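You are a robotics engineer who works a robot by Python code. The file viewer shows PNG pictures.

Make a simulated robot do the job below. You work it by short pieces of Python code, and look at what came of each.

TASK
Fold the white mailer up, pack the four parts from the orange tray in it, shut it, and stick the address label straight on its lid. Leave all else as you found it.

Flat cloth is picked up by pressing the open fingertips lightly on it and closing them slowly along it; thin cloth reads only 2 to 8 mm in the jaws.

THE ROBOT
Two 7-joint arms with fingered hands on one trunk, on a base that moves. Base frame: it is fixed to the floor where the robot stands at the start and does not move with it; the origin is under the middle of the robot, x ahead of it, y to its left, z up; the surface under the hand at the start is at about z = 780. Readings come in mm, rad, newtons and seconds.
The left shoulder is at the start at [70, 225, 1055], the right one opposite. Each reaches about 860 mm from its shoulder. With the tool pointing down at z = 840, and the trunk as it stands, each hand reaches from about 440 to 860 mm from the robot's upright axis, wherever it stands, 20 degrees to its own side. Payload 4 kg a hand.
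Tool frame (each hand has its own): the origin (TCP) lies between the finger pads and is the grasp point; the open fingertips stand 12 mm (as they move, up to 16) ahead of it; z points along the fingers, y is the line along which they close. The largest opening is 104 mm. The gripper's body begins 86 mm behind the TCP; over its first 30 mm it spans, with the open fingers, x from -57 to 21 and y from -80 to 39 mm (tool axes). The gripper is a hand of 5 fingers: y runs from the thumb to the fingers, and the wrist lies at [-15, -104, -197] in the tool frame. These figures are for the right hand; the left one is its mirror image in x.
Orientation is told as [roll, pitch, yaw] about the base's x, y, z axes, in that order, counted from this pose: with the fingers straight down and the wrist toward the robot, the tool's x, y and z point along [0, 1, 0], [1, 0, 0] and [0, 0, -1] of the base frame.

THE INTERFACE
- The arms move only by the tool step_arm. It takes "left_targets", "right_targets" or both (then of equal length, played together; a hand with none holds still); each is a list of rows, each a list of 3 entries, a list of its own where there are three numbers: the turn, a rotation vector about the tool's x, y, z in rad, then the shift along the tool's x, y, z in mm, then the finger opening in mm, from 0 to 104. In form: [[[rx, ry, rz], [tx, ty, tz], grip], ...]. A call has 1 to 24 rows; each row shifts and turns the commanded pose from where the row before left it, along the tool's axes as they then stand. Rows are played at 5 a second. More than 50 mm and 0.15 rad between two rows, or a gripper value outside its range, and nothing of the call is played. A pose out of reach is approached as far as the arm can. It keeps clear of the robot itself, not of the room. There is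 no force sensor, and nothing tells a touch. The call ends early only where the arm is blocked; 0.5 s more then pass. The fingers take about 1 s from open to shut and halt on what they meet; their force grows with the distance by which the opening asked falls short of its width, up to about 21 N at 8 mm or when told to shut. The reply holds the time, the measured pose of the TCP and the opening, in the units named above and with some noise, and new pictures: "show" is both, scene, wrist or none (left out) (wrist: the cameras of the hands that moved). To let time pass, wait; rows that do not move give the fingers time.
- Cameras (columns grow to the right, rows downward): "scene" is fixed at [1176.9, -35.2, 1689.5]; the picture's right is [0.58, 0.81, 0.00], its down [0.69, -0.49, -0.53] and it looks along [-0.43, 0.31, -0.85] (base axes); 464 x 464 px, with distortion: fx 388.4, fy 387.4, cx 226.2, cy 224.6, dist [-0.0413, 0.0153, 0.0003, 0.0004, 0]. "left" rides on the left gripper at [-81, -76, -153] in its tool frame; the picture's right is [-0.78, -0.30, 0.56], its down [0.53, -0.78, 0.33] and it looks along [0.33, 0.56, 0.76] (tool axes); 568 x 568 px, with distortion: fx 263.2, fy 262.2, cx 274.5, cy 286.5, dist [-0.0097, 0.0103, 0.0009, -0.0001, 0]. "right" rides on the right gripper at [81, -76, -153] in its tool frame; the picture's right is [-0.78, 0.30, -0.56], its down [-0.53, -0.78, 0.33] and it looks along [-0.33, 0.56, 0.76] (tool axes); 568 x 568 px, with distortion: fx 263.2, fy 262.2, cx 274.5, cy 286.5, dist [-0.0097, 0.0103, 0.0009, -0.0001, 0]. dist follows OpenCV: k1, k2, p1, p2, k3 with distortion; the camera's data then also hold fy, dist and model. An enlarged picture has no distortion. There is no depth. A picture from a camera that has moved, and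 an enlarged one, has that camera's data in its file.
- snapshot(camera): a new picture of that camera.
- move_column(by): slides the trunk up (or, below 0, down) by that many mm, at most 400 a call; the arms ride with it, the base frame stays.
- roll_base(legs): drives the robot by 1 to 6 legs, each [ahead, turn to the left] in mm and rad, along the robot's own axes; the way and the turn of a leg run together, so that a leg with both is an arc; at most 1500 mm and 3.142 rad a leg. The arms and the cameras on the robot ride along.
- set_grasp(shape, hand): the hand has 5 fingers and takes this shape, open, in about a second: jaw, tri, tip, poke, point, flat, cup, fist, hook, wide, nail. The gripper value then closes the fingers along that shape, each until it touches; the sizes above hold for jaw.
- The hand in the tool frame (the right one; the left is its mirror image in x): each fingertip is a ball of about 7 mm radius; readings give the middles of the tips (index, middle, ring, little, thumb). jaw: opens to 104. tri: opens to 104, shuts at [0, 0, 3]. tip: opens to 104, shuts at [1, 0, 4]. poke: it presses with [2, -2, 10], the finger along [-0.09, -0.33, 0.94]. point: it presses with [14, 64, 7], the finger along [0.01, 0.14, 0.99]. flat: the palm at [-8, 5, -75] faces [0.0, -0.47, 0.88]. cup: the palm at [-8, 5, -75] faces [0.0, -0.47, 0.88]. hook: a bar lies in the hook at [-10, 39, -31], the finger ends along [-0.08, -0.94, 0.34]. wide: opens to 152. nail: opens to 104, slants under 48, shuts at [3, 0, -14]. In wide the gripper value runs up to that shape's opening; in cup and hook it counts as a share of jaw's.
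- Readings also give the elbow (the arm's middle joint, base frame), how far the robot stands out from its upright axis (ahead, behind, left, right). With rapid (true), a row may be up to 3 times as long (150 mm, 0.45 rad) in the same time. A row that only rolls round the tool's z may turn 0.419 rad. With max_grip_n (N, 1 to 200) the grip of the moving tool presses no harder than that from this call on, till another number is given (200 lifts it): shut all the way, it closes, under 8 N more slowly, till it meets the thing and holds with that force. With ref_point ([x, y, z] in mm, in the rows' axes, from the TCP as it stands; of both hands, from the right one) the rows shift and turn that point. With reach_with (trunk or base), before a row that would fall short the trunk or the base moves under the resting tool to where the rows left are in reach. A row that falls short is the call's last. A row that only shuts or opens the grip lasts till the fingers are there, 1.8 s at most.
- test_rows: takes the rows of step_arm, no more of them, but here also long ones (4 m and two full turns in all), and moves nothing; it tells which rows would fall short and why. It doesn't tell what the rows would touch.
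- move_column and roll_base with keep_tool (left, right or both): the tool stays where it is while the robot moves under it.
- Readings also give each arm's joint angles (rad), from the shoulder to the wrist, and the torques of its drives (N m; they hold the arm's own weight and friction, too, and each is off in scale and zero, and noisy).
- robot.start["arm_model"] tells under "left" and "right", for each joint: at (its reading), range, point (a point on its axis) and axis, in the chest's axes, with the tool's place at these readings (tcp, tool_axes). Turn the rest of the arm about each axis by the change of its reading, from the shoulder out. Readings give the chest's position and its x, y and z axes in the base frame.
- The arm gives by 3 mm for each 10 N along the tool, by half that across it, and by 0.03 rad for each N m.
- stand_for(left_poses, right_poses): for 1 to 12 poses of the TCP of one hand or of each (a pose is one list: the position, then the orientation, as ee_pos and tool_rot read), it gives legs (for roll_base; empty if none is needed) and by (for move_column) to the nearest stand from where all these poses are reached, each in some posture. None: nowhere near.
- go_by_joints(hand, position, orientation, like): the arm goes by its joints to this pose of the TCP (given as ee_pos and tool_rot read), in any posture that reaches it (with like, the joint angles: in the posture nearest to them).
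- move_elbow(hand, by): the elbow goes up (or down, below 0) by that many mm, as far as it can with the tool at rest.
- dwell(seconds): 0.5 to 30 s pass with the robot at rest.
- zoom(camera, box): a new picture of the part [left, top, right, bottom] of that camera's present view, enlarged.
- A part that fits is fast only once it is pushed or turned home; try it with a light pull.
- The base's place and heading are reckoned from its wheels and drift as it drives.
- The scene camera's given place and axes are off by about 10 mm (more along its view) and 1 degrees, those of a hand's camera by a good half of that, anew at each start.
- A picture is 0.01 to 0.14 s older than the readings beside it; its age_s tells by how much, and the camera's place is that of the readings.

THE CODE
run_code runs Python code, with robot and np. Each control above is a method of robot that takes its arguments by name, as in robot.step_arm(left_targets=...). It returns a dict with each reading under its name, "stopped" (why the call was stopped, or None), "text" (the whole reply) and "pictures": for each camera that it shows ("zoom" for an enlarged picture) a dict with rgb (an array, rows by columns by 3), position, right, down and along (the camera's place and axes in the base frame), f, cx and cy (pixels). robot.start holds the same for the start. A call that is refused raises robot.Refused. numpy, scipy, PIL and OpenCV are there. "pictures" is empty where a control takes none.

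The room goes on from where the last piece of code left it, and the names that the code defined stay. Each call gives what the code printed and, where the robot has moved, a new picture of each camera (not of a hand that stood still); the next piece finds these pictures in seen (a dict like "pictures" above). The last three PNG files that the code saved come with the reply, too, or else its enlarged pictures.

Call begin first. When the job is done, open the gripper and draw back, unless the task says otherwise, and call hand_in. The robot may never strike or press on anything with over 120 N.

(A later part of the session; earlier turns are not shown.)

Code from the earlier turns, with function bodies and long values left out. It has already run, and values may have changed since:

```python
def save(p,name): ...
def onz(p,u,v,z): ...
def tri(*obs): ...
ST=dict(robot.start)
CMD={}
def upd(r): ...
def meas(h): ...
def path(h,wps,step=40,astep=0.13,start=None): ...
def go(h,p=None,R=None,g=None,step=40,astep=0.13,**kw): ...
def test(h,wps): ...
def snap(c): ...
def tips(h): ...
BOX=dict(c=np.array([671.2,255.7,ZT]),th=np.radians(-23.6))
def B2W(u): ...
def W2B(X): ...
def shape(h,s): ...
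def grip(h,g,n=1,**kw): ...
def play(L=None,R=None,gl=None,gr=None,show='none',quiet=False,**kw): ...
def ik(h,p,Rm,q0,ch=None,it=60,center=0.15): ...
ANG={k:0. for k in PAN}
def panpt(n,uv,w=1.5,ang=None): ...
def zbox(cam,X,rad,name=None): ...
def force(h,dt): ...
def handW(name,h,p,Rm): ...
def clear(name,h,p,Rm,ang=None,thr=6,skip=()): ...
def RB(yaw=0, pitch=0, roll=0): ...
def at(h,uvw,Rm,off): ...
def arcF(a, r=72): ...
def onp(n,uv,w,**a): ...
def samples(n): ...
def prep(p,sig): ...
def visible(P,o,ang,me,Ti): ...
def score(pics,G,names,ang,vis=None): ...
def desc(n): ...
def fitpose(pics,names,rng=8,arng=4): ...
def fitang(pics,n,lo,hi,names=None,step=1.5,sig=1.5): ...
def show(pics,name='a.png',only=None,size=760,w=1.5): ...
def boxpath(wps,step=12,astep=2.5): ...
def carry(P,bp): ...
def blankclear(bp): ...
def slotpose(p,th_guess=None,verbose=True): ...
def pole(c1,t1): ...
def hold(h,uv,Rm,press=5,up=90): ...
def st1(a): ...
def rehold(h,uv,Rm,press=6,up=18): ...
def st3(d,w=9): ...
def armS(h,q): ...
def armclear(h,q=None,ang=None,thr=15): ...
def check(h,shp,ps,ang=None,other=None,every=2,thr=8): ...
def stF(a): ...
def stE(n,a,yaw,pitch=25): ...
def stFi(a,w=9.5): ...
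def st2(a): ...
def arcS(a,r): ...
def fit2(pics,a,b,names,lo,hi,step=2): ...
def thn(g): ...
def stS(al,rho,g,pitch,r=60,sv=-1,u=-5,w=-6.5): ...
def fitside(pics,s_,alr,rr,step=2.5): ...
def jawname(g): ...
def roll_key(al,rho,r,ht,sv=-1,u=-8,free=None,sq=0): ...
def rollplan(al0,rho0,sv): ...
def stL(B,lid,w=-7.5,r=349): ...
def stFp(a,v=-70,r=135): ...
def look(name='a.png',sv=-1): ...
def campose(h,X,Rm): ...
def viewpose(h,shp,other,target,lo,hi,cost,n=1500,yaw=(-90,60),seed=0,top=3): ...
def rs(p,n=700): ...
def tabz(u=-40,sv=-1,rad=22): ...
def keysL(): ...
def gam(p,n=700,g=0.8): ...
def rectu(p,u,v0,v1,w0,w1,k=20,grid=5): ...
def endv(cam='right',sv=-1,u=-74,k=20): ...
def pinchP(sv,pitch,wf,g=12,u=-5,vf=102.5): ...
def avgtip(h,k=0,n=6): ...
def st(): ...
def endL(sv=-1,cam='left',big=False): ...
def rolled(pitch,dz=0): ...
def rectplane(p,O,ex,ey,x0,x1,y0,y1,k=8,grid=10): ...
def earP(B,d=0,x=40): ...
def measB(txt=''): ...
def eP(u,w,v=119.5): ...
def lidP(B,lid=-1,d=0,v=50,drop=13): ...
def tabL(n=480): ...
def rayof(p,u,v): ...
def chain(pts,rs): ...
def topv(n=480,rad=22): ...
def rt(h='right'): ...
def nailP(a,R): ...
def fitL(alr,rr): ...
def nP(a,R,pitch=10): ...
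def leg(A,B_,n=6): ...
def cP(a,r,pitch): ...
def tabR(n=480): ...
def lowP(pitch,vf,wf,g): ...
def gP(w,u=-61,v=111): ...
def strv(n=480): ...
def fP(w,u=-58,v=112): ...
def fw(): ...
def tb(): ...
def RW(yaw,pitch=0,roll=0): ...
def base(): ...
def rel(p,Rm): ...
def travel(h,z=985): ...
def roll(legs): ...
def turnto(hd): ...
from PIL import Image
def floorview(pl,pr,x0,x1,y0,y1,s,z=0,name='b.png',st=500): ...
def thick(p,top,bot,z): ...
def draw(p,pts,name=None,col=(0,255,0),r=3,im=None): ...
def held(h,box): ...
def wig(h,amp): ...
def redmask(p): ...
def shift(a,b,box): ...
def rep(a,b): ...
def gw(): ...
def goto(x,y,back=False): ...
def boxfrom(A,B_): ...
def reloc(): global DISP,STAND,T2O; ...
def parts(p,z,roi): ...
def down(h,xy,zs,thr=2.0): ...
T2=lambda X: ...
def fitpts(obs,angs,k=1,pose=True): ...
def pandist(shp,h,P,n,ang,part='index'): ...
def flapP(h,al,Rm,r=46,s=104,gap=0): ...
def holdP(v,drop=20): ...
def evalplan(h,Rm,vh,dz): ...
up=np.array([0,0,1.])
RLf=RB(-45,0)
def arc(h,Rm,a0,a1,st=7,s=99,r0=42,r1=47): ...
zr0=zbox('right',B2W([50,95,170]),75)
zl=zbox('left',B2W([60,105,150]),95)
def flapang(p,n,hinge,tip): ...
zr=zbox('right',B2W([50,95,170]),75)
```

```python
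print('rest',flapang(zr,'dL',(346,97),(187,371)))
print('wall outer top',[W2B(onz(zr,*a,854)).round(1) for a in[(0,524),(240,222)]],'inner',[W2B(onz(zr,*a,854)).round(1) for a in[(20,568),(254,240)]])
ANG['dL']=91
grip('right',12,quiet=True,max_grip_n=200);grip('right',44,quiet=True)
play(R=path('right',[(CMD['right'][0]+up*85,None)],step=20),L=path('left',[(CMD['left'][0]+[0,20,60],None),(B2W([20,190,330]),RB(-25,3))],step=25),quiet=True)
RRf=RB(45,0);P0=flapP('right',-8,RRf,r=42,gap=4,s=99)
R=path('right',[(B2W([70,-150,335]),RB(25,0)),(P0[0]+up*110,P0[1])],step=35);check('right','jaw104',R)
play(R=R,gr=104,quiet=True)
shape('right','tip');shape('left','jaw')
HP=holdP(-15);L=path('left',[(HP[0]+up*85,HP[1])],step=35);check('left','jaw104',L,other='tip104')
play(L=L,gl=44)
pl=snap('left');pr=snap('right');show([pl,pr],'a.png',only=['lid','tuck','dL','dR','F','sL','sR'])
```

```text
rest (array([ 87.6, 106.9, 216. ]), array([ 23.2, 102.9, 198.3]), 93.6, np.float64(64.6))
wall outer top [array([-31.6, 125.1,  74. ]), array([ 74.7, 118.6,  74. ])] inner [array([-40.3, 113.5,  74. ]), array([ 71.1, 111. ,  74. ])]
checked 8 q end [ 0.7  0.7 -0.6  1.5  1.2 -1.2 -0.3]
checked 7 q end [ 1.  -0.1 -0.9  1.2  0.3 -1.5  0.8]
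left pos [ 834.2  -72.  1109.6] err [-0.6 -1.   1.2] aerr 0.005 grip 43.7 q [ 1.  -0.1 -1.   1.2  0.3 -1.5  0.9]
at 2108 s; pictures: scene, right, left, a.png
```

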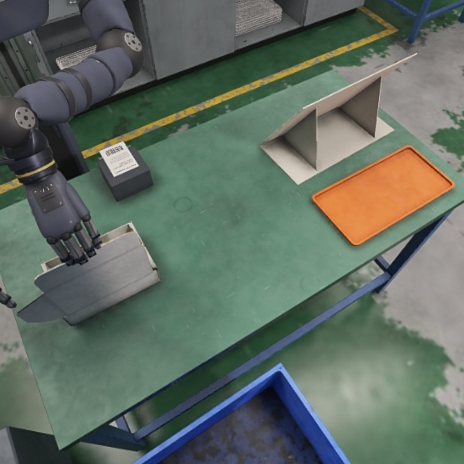

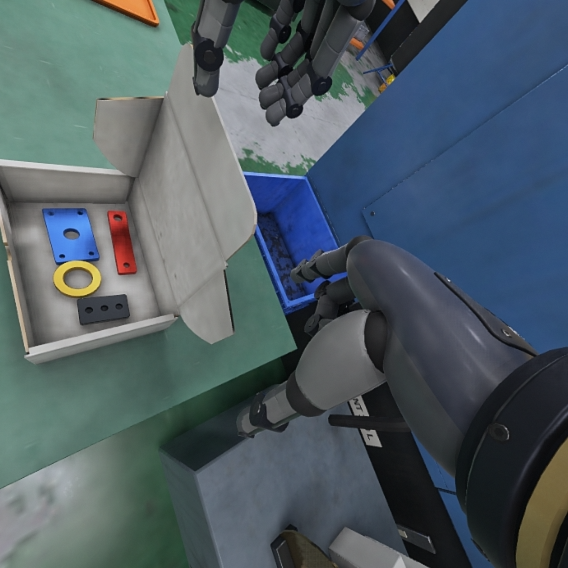

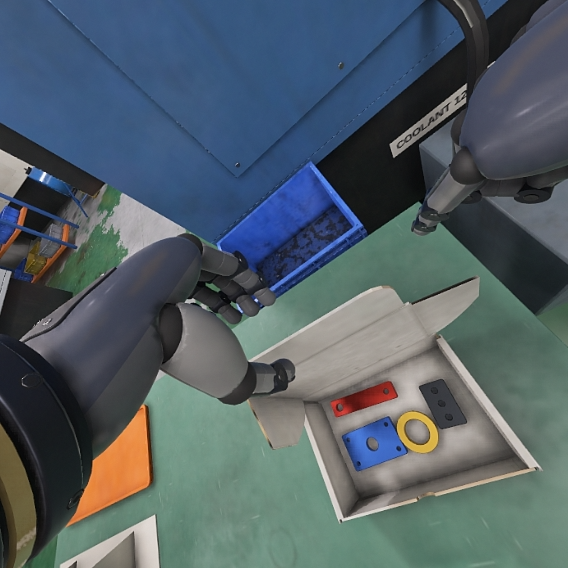

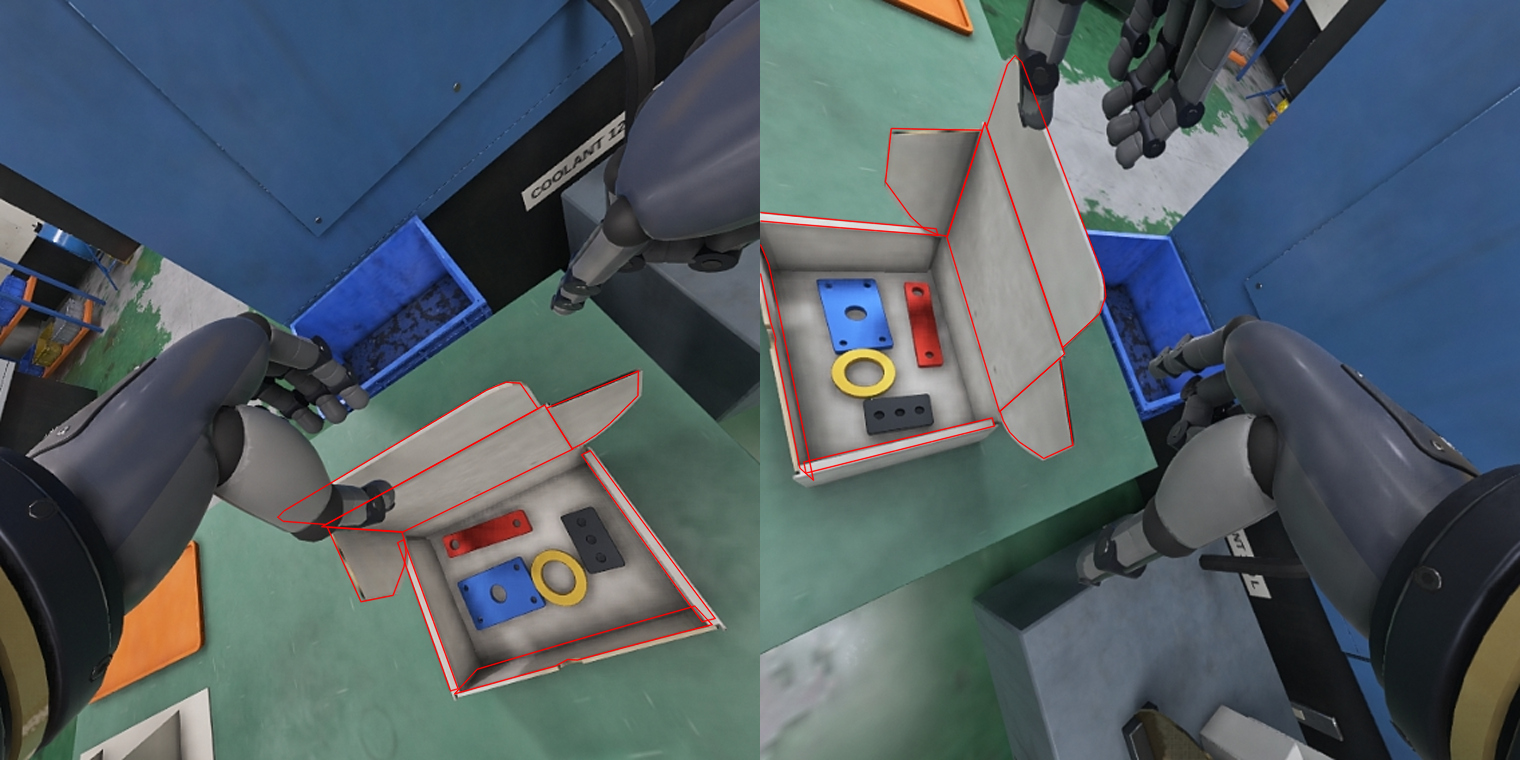

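```python
ANG['dL']=93
R=path('right',[P0],step=20);L=path('left',[HP],step=20)
check('right','tip104',R,thr=3);check('left','jaw43',L,thr=5)
play(L=L,R=R)
play(L=[CMD['left']]*3,gl=[30,18,10],quiet=True)
play(L=[CMD['left']]*2,gl=0,max_grip_n=10)
play(R=arc('right',RRf,-8,65),quiet=True)
p1=snap('left')
play(R=arc('right',RRf,65,105))
ANG['dR']=99
pl=snap('left');show([p1,pl],'a.png',only=['lid','tuck','dL','dR','F','sL','sR'])
```

```text
checked 6 q end [ 0.6  0.6 -0.6  1.3  1.1 -1.  -0.5]
checked 5 q end [ 1.  -0.1 -1.1  1.1  0.3 -1.3  0.9]
left pos [ 834.6  -69.2 1024.9] err [-0.2  1.8  1.5] aerr 0.006 grip 43.7 q [ 1.1 -0.  -1.3  1.1  0.5 -1.3  1. ]
right pos [ 820.6 -243.1  953. ] err [-0.2 -0.8 -0.9] aerr 0.004 grip 92.6 q [ 0.6  0.6 -0.6  1.3  1.1 -1.  -0.5]
left pos [ 834.5  -70.4 1024. ] err [-0.3  0.6  0.6] aerr 0.003 grip 4.8 q [ 1.1 -0.  -1.3  1.1  0.5 -1.3  1. ]
right pos [ 740.1 -199.1  959.7] err [-0.7 -1.   0.4] aerr 0.005 grip 89.5 q [ 0.4  0.7 -0.6  1.7  0.9 -1.  -0.2]
at 2123 s; pictures: scene, right, left, a.png
```

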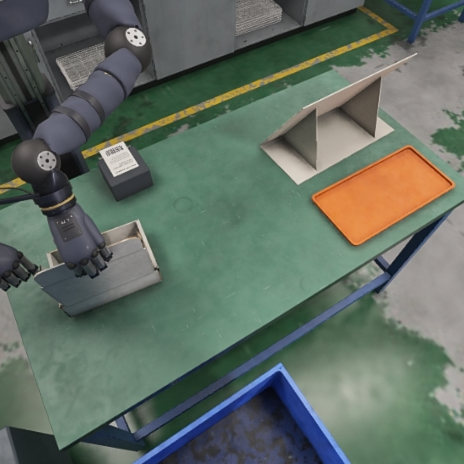

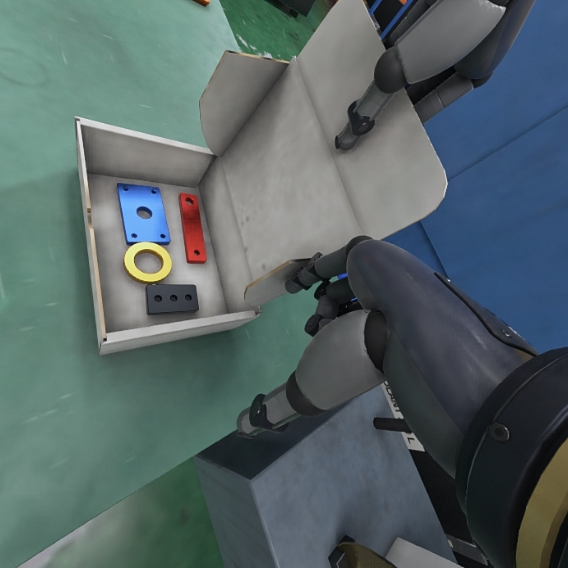

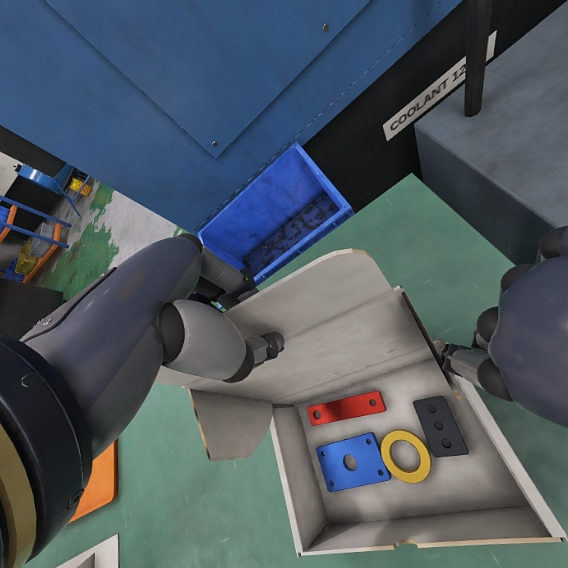

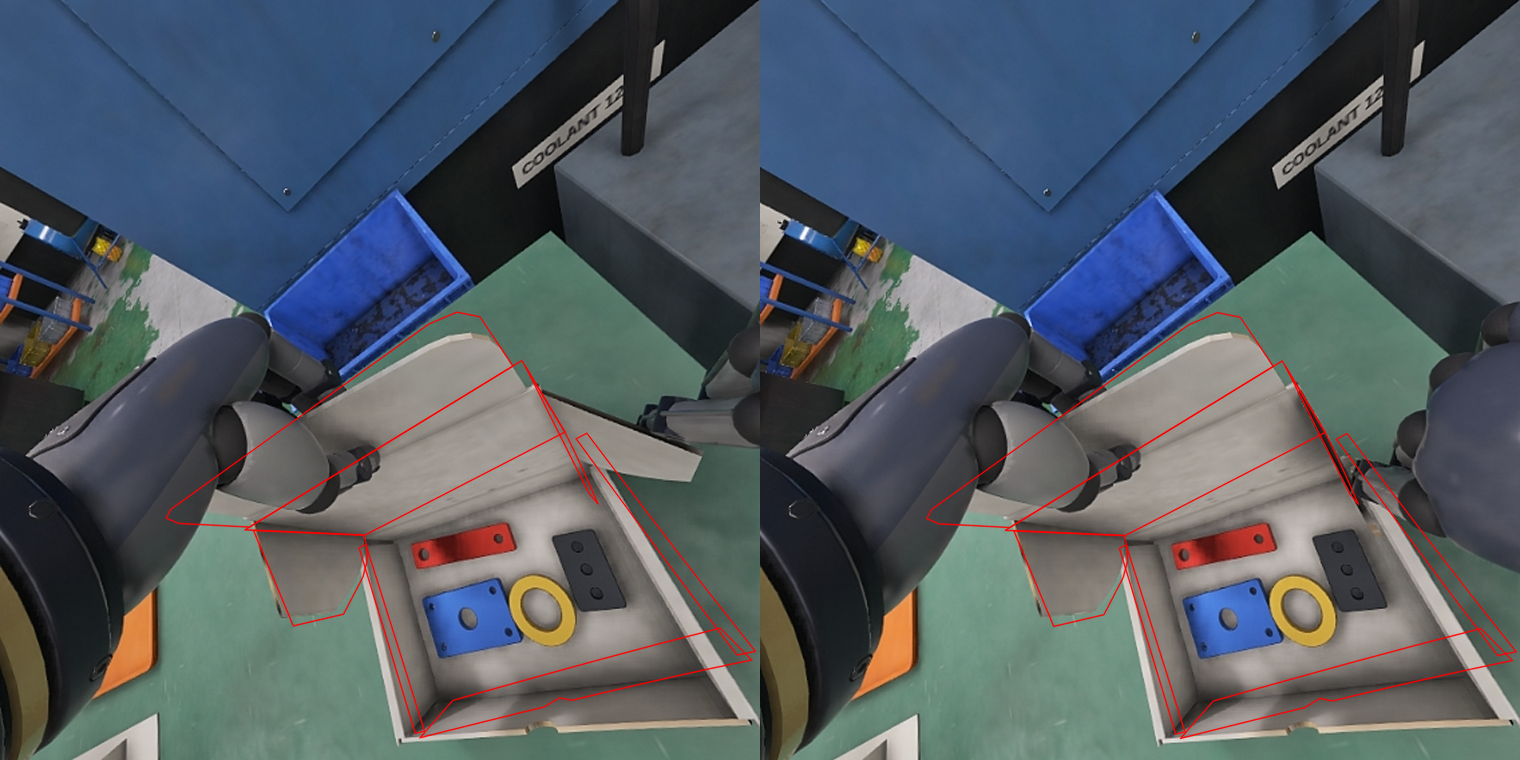

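```python
pr=snap('right');k=568/760
obs=[(pl,'lid',(298.5,-107),2.8,(536*k,386*k)),(pl,'F',(-149,115.5),0,(401*k,741*k)),(pl,'F',(-149,-115.5),0,(750*k,724*k)),(pl,'B',(150,115.5),2.8,(365*k,542*k)),
(pr,'F',(-149,115.5),0,(77,119)),(pr,'F',(-149,-115.5),0,(99,343)),(pr,'lid',(298.5,107),2.8,(295,58)),(pr,'B',(150,115.5),2.8,(216,155)),(pr,'B',(150,-115.5),2.8,(257,311))]
fitpts(obs,['B','lid'])
zl=zbox('left',B2W([50,-95,170]),75)
show([pl,pr],'a.png',only=['lid','tuck','dL','dR','F','sL','sR']);save(zl,'b.png')
```

```text
[732.  -44.9  -6.3  88.9  -8. ] res [2.  0.7 2.  5.7 0.1 5.7 1.6 2.9 1.6]
at 2126 s; pictures: a.png, b.png
```

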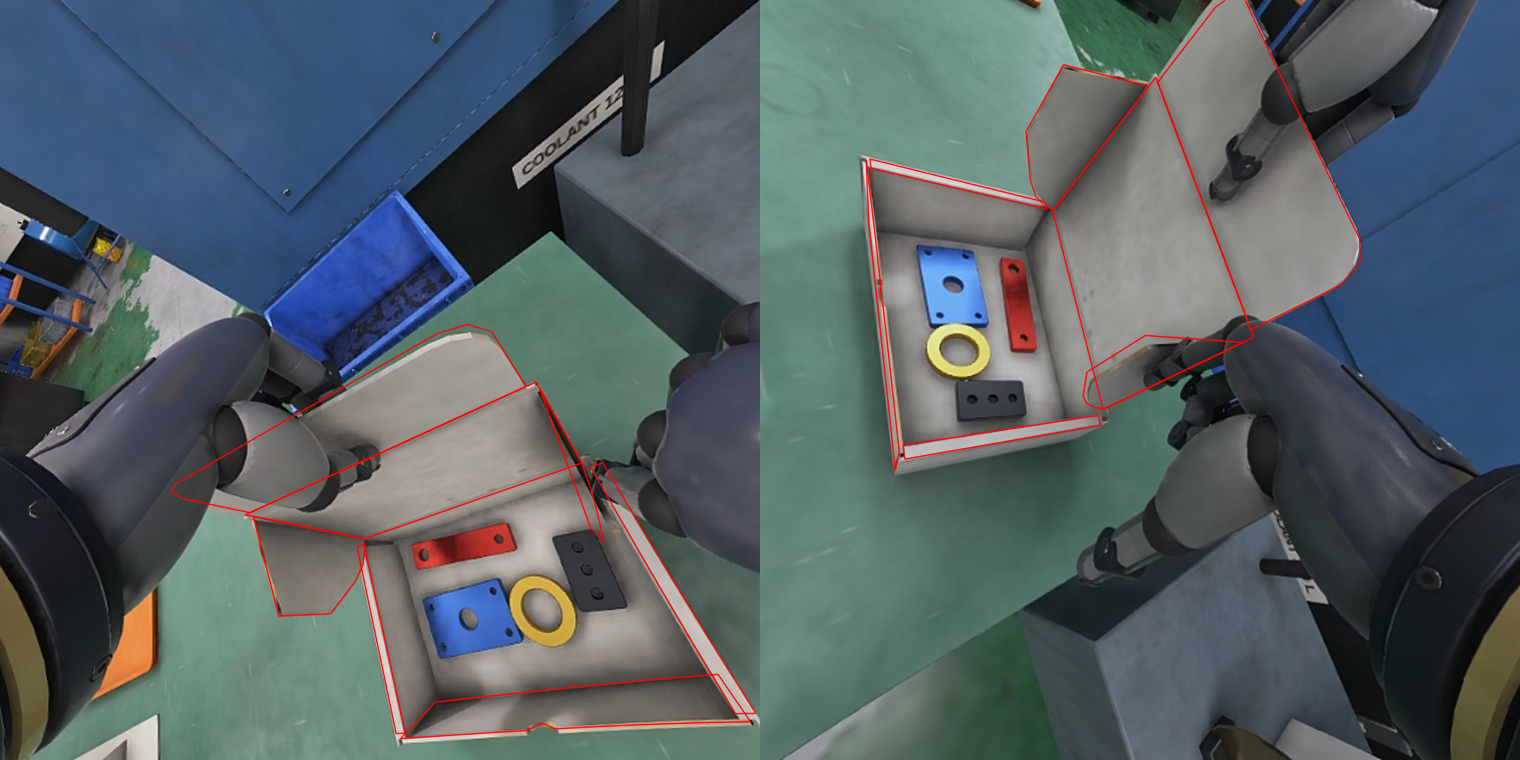

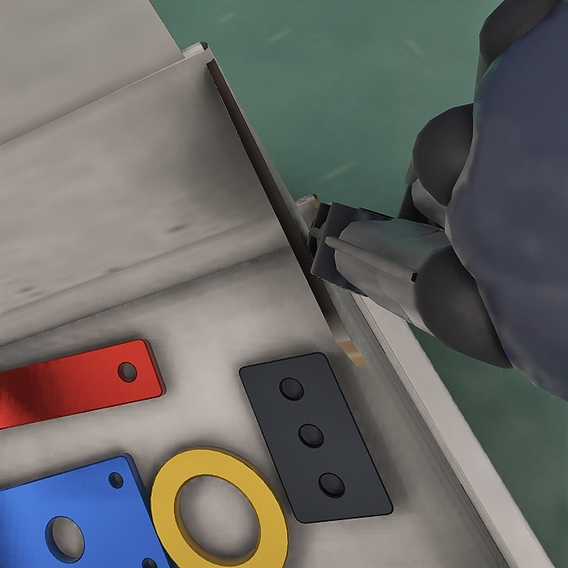

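```python
print(flapang(zl,'dR',(217,62),(352,339)))
print([ (a,(flapP('right',a,RRf,r=47,s=99)[0]-CMD['right'][0]).round()) for a in(90,95,100,105)])
play(R=arc('right',RRf,95,126,5))
zl0=zbox('left',B2W([50,-95,170]),75)
play(R=arc('right',RRf,126,72,5),quiet=True)
upd(robot.dwell(seconds=2))
zl=zbox('left',B2W([50,-95,170]),75)
Image.fromarray(np.hstack([zl0['rgb'],zl['rgb']])).save('a.png')
```

```text
(array([  98.7, -107.5,  214.7]), array([  34.4, -104. ,  203.2]), 93.1, np.float64(64.3))
[(90, array([-17.,  -6.,   3.])), (95, array([-17.,  -2.,   4.])), (100, array([-17.,   3.,   4.])), (105, array([-16.,   7.,   3.]))]
right pos [ 732.1 -175.1  962.7] err [-0.9 -0.1  1. ] aerr 0.005 grip 90.2 q [ 0.4  0.7 -0.6  1.7  0.8 -1.  -0.2]
at 2138 s; pictures: scene, right, a.png
```

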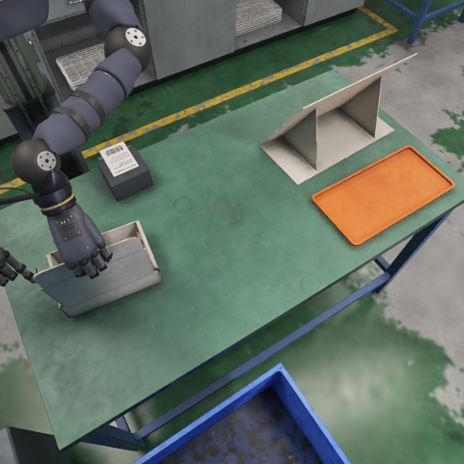

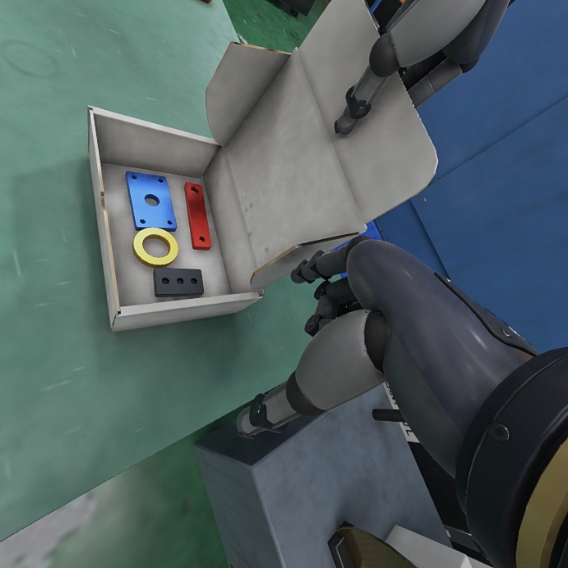

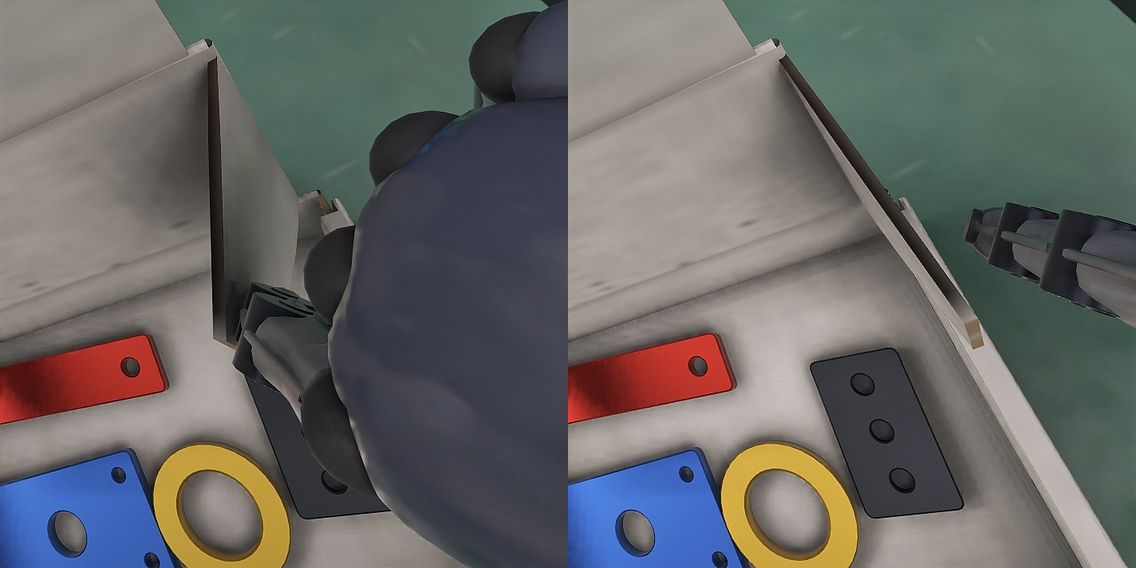

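```python
print('pushed',flapang(zl0,'dR',(217,59),(227,341)));r_=flapang(zl,'dR',(217,56),(410,320));print('rest',r_)
print('wall inner',[W2B(onz(zl,*a,854)).round(1) for a in[(405,350),(527,568)]])
top=126+(91-r_[2])*0.75;print(top)
play(R=arc('right',RRf,72,118,8)+arc('right',RRf,118,top,4),quiet=True)
play(R=arc('right',RRf,top,72,5),quiet=True)
upd(robot.dwell(seconds=2))
zl=zbox('left',B2W([50,-95,170]),75);save(zl,'a.png')
```

```text
pushed (array([  99.1, -107.1,  214.7]), array([ 40.5, -79.6, 203.2]), 115.2, np.float64(64.7))
rest (array([  99.8, -107.5,  214.7]), array([  34.7, -115.1,  203.2]), 83.3, np.float64(65.5))
wall inner [array([  25.3, -113.9,   74. ]), array([ -37.3, -113.1,   74. ])]
131.775
at 2148 s; pictures: scene, right, a.png
```

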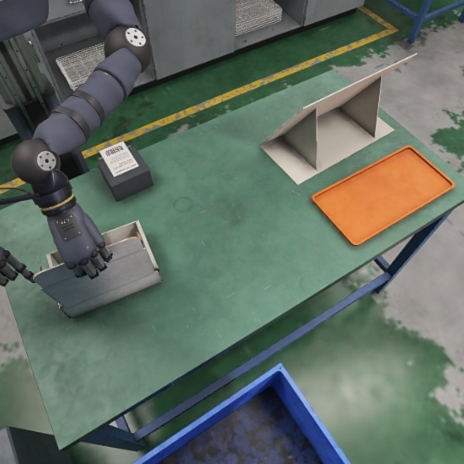

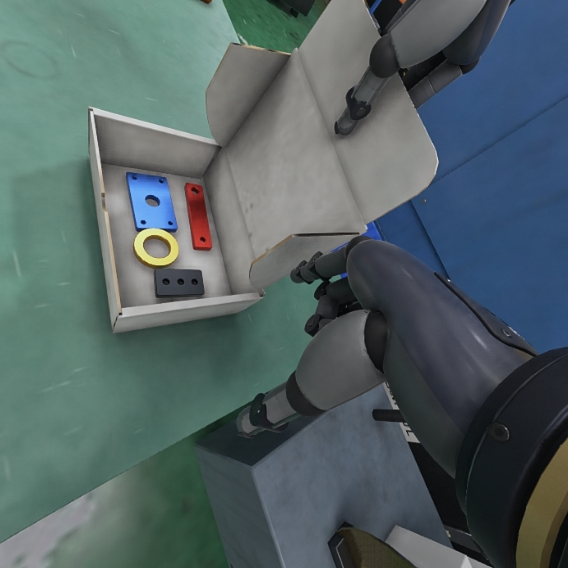

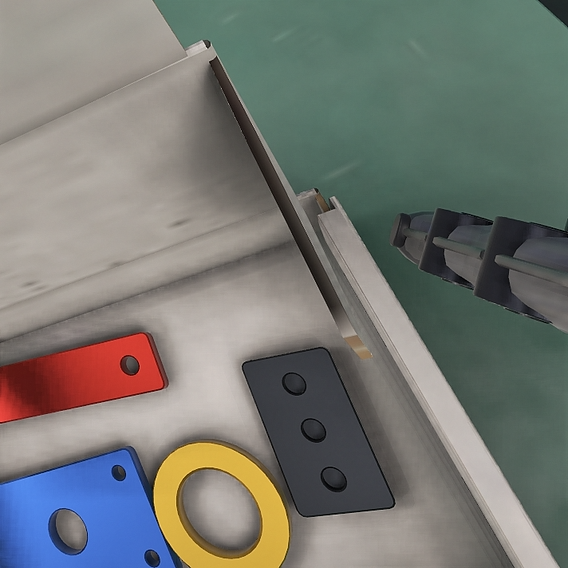

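```python
print('rest',flapang(zl,'dR',(217,58),(358,335)));ANG['dR']=92
H=handW('jaw0','left',np.zeros(3),np.eye(3))
for n in('index','middle','thumb'): print(n,[(int(a[2]),int(a[1]),int(a[3])) for a in H[n][np.argsort(-H[n][:,2])][:16:2]])
print('TCP',W2B(meas('left')[0]),'crease',panpt('tuck',(298.5,0),1.4))
def tuckpinch(lid,be,pitch,r=33,v=0):
    a=dict(ANG,lid=lid,tuck=be);Rm=RB(0,pitch);return (B2W(panpt('tuck',(298.5+r,v),1.4,a)[0])-Rm@[0,0,3.5],Rm),a
q=ST['left_joint angles']
for lid,be,pt in[(-4,0,-4),(5,5,20),(8,25,42),(8,50,60),(8,75,72),(8,98,80)]:
    P,a=tuckpinch(lid,be,pt,v=-5);q,e,mg,el=ik('left',*P,q)
    print(lid,be,pt,W2B(P[0]).round(),q.round(1),'%.3f %.2f'%(e,mg),el.round(),clear('jaw0','left',*P,a,thr=8,skip=('tuck',)),armclear('left',q,a))
```

```text
rest (array([  99.9, -107.5,  214.7]), array([  34.8, -105.1,  203.2]), 92.1, np.float64(65.1))
index [(4, 4, 6), (-3, 6, 7), (-11, 9, 7), (-19, 11, 7), (-27, 14, 7), (-36, 17, 8), (-44, 19, 8), (-52, 21, 8)]
middle [(4, 3, 6), (0, 8, 6), (-3, 15, 7), (-8, 20, 7), (-15, 24, 7), (-22, 28, 7), (-30, 32, 8), (-38, 32, 8)]
thumb [(3, -6, 7), (-3, -9, 7), (-10, -12, 7), (-17, -15, 8), (-24, -18, 9), (-32, -21, 10), (-39, -24, 11), (-47, -27, 12)]
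TCP [104.7 -13.4 244.8] crease [[101.2   0.  222.1]]
-4 0 -4 [ 94.  -5. 260.] [ 1.1  0.1 -1.3  1.2  0.6 -1.2  1. ] 0.000 0.46 [ 556.  217. 1249.] [] []
5 5 20 [ 61.  -5. 260.] [ 0.9  0.2 -1.3  1.6 -0.  -1.2  1.2] 0.000 0.60 [ 506.  262. 1181.] [] []
8 25 42 [ 40.  -5. 254.] [ 0.5  0.2 -1.2  1.6 -0.7 -1.1  1.4] 0.000 0.62 [ 426.  262. 1112.] [] []
8 50 60 [ 29.  -5. 243.] [ 0.4  0.2 -1.2  1.5 -1.4 -1.   1.8] 0.000 0.58 [ 383.  249. 1087.] [] []
8 75 72 [ 24.  -5. 229.] [ 0.4  0.1 -1.3  1.2 -1.7 -1.2  2.1] 0.000 0.54 [ 394.  235. 1090.] [] []
8 98 80 [ 24.  -5. 215.] [ 0.5  0.1 -1.4  1.  -1.8 -1.3  2.3] 0.000 0.46 [ 408.  208. 1095.] [] []
at 2148 s; pictures: none, as the robot has not moved
```

```python
play(R=path('right',[(B2W([10,-215,200]),RB(50,8))],step=20),quiet=True)
grip('left',14,quiet=True,max_grip_n=200);grip('left',26,quiet=True)
P,a=tuckpinch(-6,0,-5,v=-5);go('left',*P,step=8)
pr=snap('right');fitang([pr],'lid',-12,4,['lid','tuck','dL'],step=0.5)
P,a=tuckpinch(ANG['lid'],0,-4,v=-5);go('left',*P,g=12,quiet=True)
play(L=[CMD['left']]*2,gl=0,max_grip_n=16)
seq=[(ANG['lid'],0,-4),(1,2,8),(5,5,20),(7,15,33),(8,28,44)]
play(L=path('left',[tuckpinch(*s,v=-5)[0] for s in seq[1:]],step=6,astep=0.07))
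ANG.update(lid=8,tuck=28)
pr=snap('right');show([pr],'a.png',only=['lid','tuck','dL','dR','F','sL','sR'],size=1000)
```

```text
left pos [ 830.2  -61.2 1041.2] err [-1.  -0.3  2.1] aerr 0.001 grip 24.9 q [ 1.1  0.  -1.2  1.1  0.6 -1.3  0.9]
lid -8 (score 61, next 8 at 1)
left pos [ 836.   -61.4 1038.6] err [0.2 0.  0.2] aerr 0.007 grip 0.0 q [ 1.1  0.  -1.2  1.1  0.6 -1.2  0.9]
left pos [ 769.   -54.3 1036.1] err [-0.7 -0.2  3.5] aerr 0.010 grip 0.0 q [ 0.8  0.3 -1.5  1.6 -0.7 -1.2  1.6]
at 2158 s; pictures: scene, right, left, a.png
```

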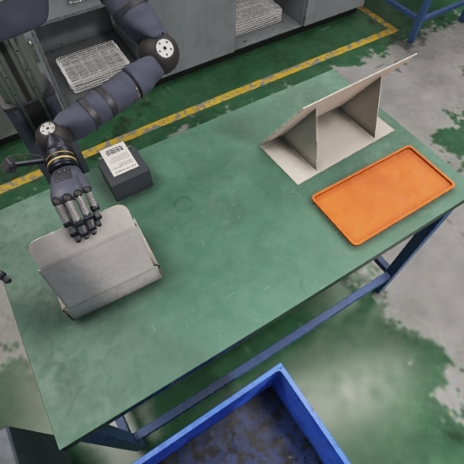

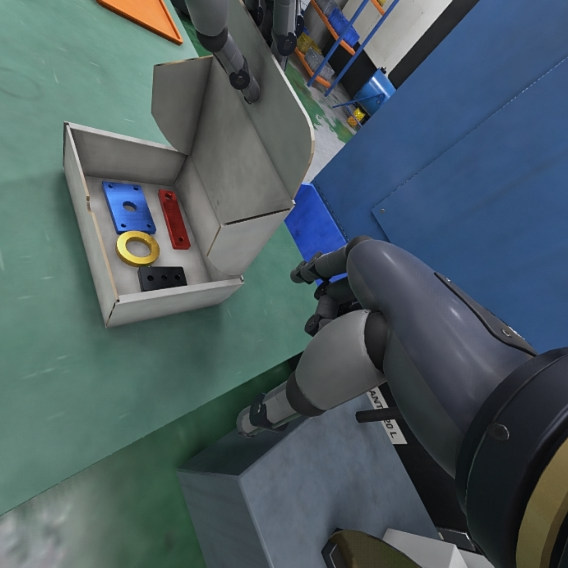

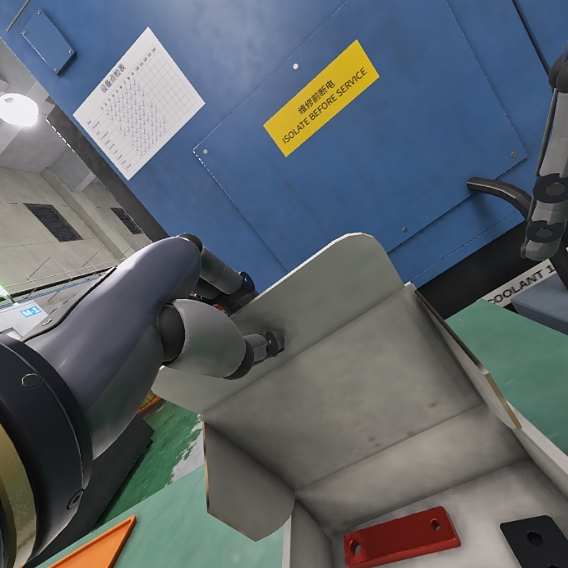

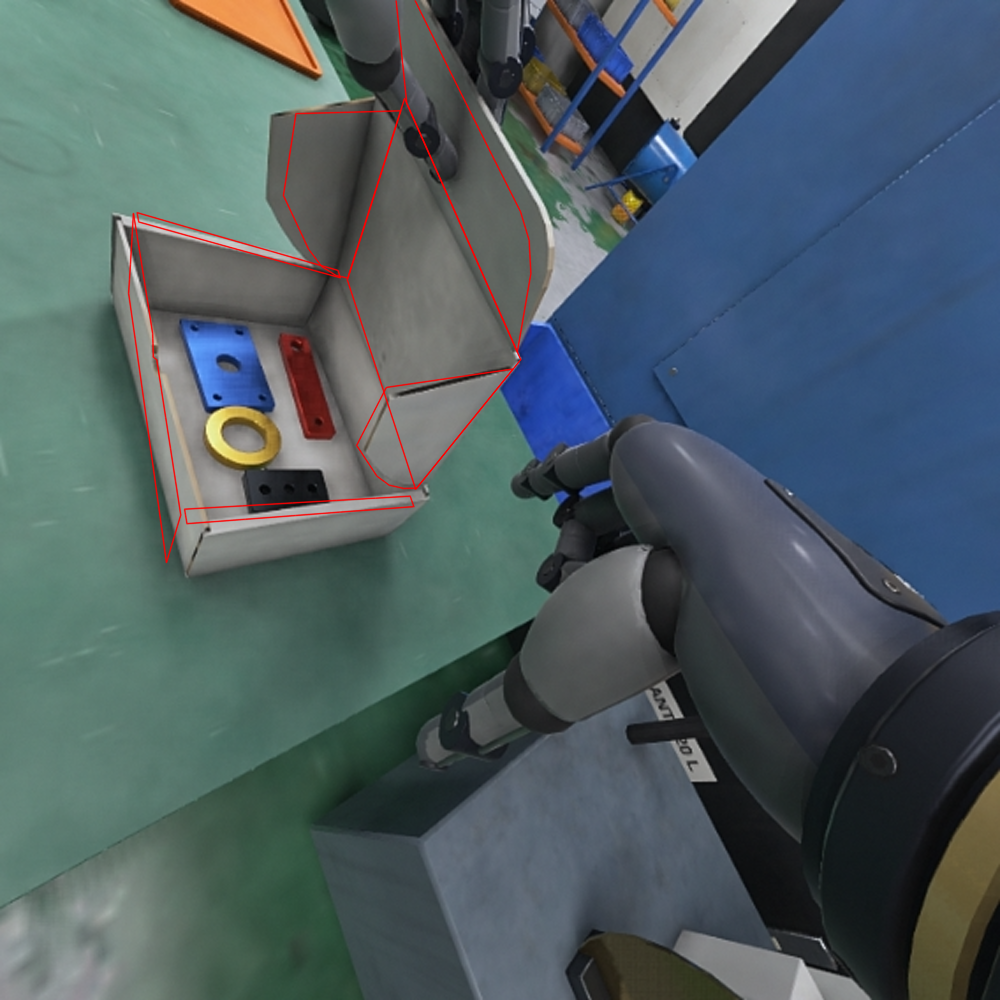

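```python
pl=snap('left');k=568/1000
obs=[(pr,'F',(-149,115.5),0,(114*k,216*k)),(pr,'F',(-149,-115.5),0,(203*k,528*k)),(pr,'F',(-76,-117),0,(187*k,574*k)),(pr,'lid',(298.5,-107),1.4,(517*k,356*k)),(pr,'B',(150,-115.5),1.4,(426*k,486*k)),(pr,'dL',(269,171),1.4,(273*k,115*k)),(pr,'dR',(269,-171),1.4,(394*k,397*k)),
(pl,'lid',(298.5,-107),1.4,(411,286)),(pl,'lid',(298.5,107),1.4,(200,416)),(pl,'dL',(215,171),1.4,(255,540)),(pl,'dL',(269,171),1.4,(208,510))]
fitpts(obs,['B','lid'])
fitang([pl,pr],'tuck',0,40,None,step=1)
show([pl,pr],'a.png',only=['lid','tuck','dL','dR','F','sL','sR'])
print(W2B(tips('left')).round())
```

```text
[732.9 -47.   -1.5  87.3  12.8] res [0.8 1.1 1.  2.6 3.9 1.  0.5 2.  0.7 1.  1. ]
tuck 13 (score 63, next 20 at 4)
[[ 42. -11. 257.]
 [ 44.   4. 258.]
 [ 42.  22. 259.]
 [ 37.  35. 268.]
 [ 33.  -6. 248.]]
at 2158 s; pictures: a.png
```

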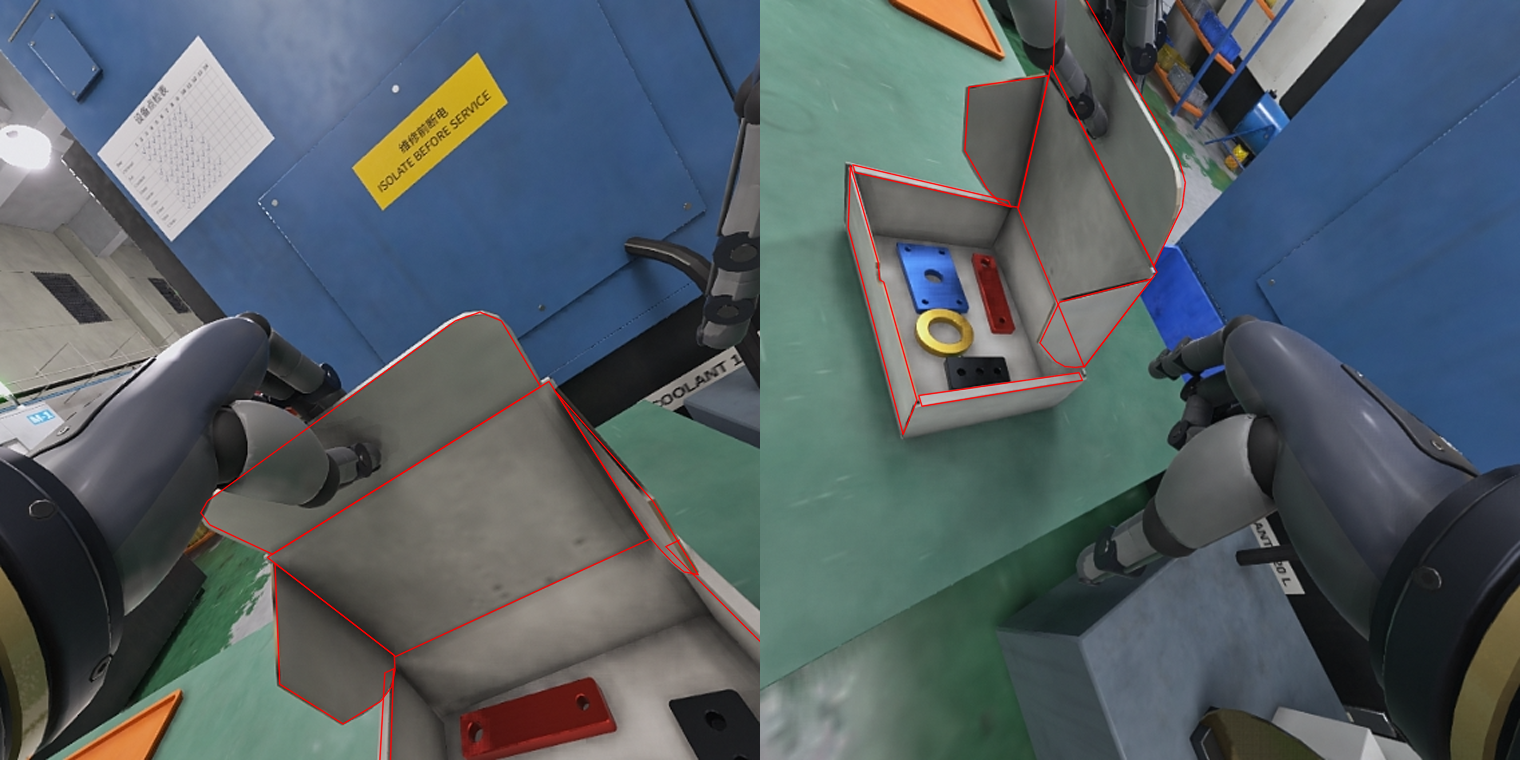

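```python
def tuckpinch(lid,be,pitch,r=33,v=-7,yaw=-4):
    a=dict(ANG,lid=lid,tuck=be);Rm=RB(yaw,pitch);return (B2W(panpt('tuck',(298.5+r,v),1.4,a)[0])-Rm@[0,0,3.5],Rm),a
print(W2B(CMD['left'][0]),W2B(tuckpinch(10,30,44)[0][0]))
seq=[(10,35,47),(10,52,56),(10,68,64)]
play(L=path('left',[tuckpinch(*s)[0] for s in seq],step=4,astep=0.06))
pr=snap('right');pl=snap('left')
ANG['tuck']=60
fitang([pr,pl],'lid',0,25,['lid','dL','dR'],step=1);fitang([pl,pr],'tuck',10,85,None,step=1)
show([pl,pr],'a.png',only=['lid','tuck','dL','dR','F','sL','sR'])
```

```text
[ 37.   -6.1 252.6] [ 38.4  -6.8 251.6]
left pos [ 756.   -53.  1019.6] err [-2.4  1.5  6.9] aerr 0.013 grip 0.0 q [ 0.7  0.2 -1.7  1.4 -1.2 -1.3  2. ]
lid 12 (score 82, next 33 at 0)
tuck 47 (score 65, next 37 at 78)
at 2160 s; pictures: scene, left, a.png
```

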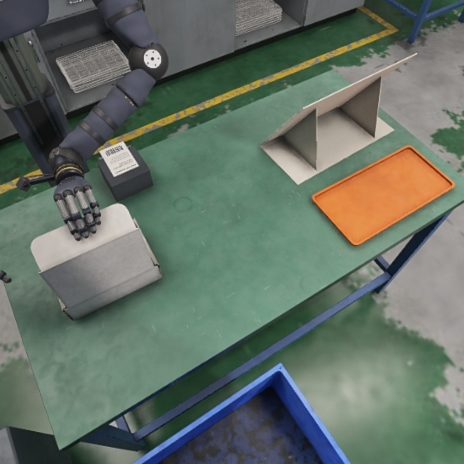

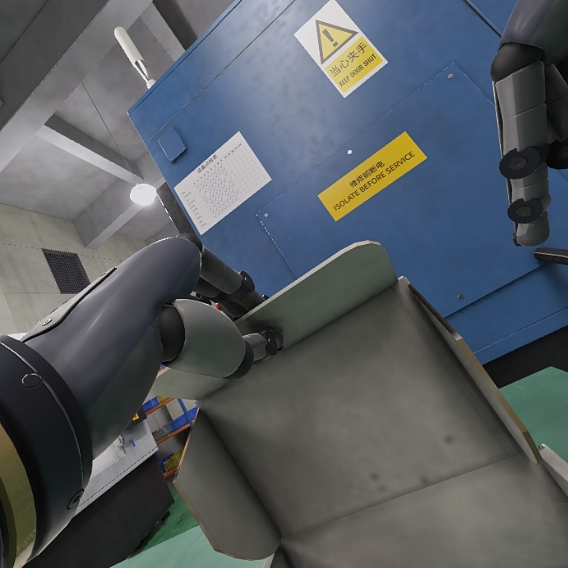

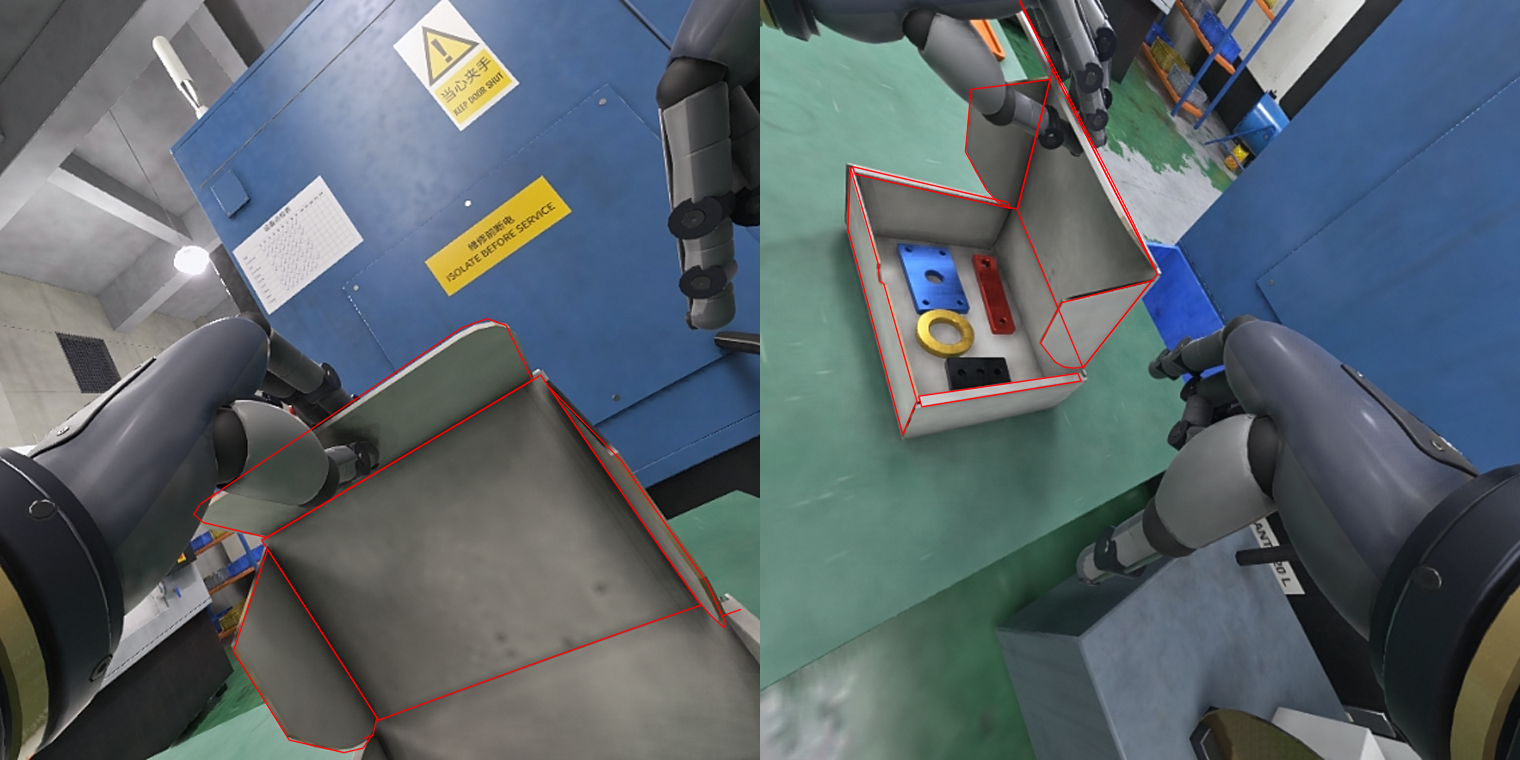

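```python
seq=[(10,82,70),(10,96,76),(10,108,80)]
L=path('left',[tuckpinch(*s)[0] for s in seq],step=4,astep=0.06);print(test('left',[tuckpinch(*s)[0] for s in seq]))
play(L=L)
pr=snap('right');pl=snap('left')
fitang([pr,pl],'lid',0,25,['lid','dL','dR'],step=1);fitang([pl,pr],'tuck',60,115,None,step=1)
show([pl,pr],'a.png',only=['lid','tuck','dL','dR','F','sL','sR'])
```

```text
every row is in reach
left fingertips at the last pose, as now bent (base frame): [[764.0, -60.0, 996.0], [766.0, -44.0, 996.0], [764.0, -26.0, 996.0], [753.0, -11.0, 997.0], [761.0, -54.0, 984.0]]
left pos [757.3 -53.9 998.3] err [-2.8  0.6  9. ] aerr 0.020 grip 0.0 q [ 0.6  0.  -1.7  0.9 -1.5 -1.5  2.3]
lid 10 (score 51, next 34 at 1)
tuck 90 (score 73, next 30 at 100)
at 2162 s; pictures: scene, left, a.png
```

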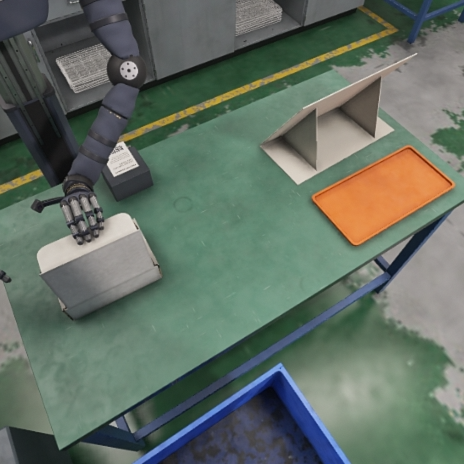

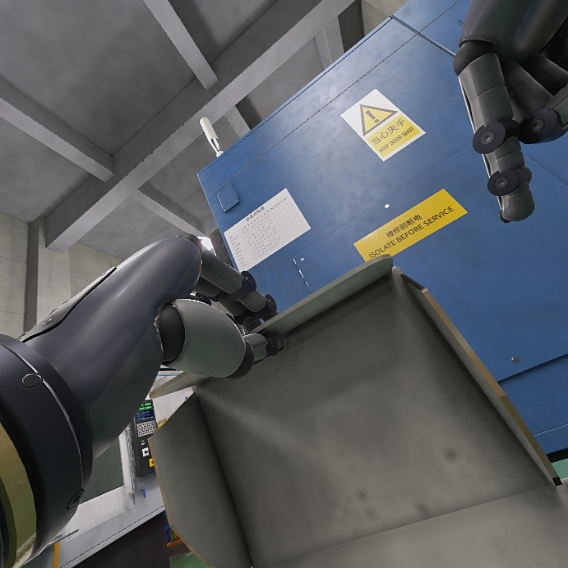

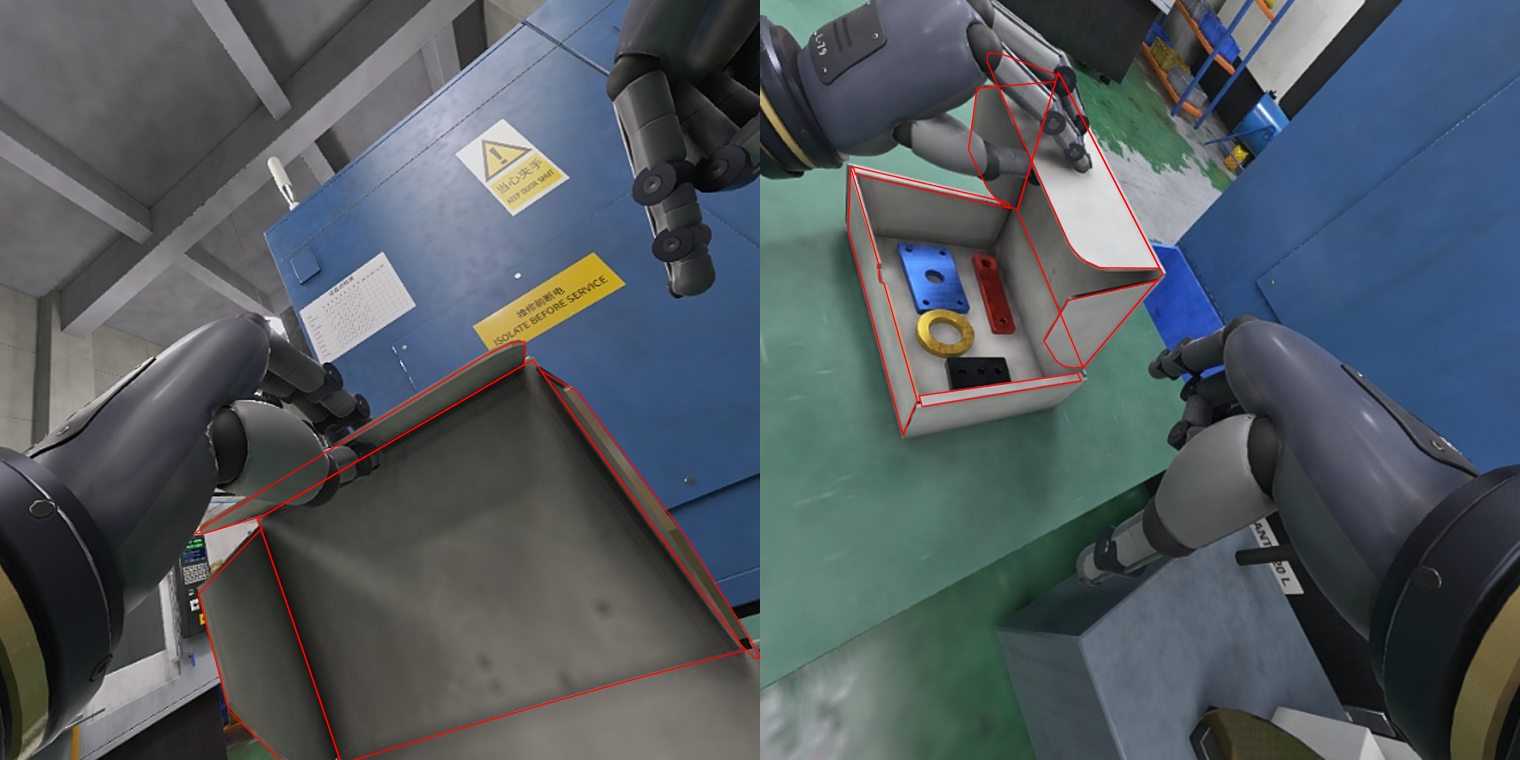

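```python
seq=[(9,96,76),(7,80,68),(5,66,60),(4,58,56)]
play(L=path('left',[tuckpinch(*s)[0] for s in seq],step=5,astep=0.07),quiet=True)
grip('left',12,quiet=True,max_grip_n=200);grip('left',40,quiet=True)
p,Rm=CMD['left'];go('left',p-Rm[:,2]*65,step=15,quiet=True)
upd(robot.dwell(seconds=1.5))
pr=snap('right');pl=snap('left')
fitang([pr,pl],'lid',-10,20,['lid','dL','dR'],step=1);fitang([pl,pr],'tuck',35,85,None,step=1)
show([pl,pr],'a.png',only=['lid','tuck','dL','dR','F','sL','sR'])
```

```text
lid 5 (score 77, next 36 at -9)
tuck 55 (score 91, next 45 at 72)
at 2170 s; pictures: scene, left, a.png
```

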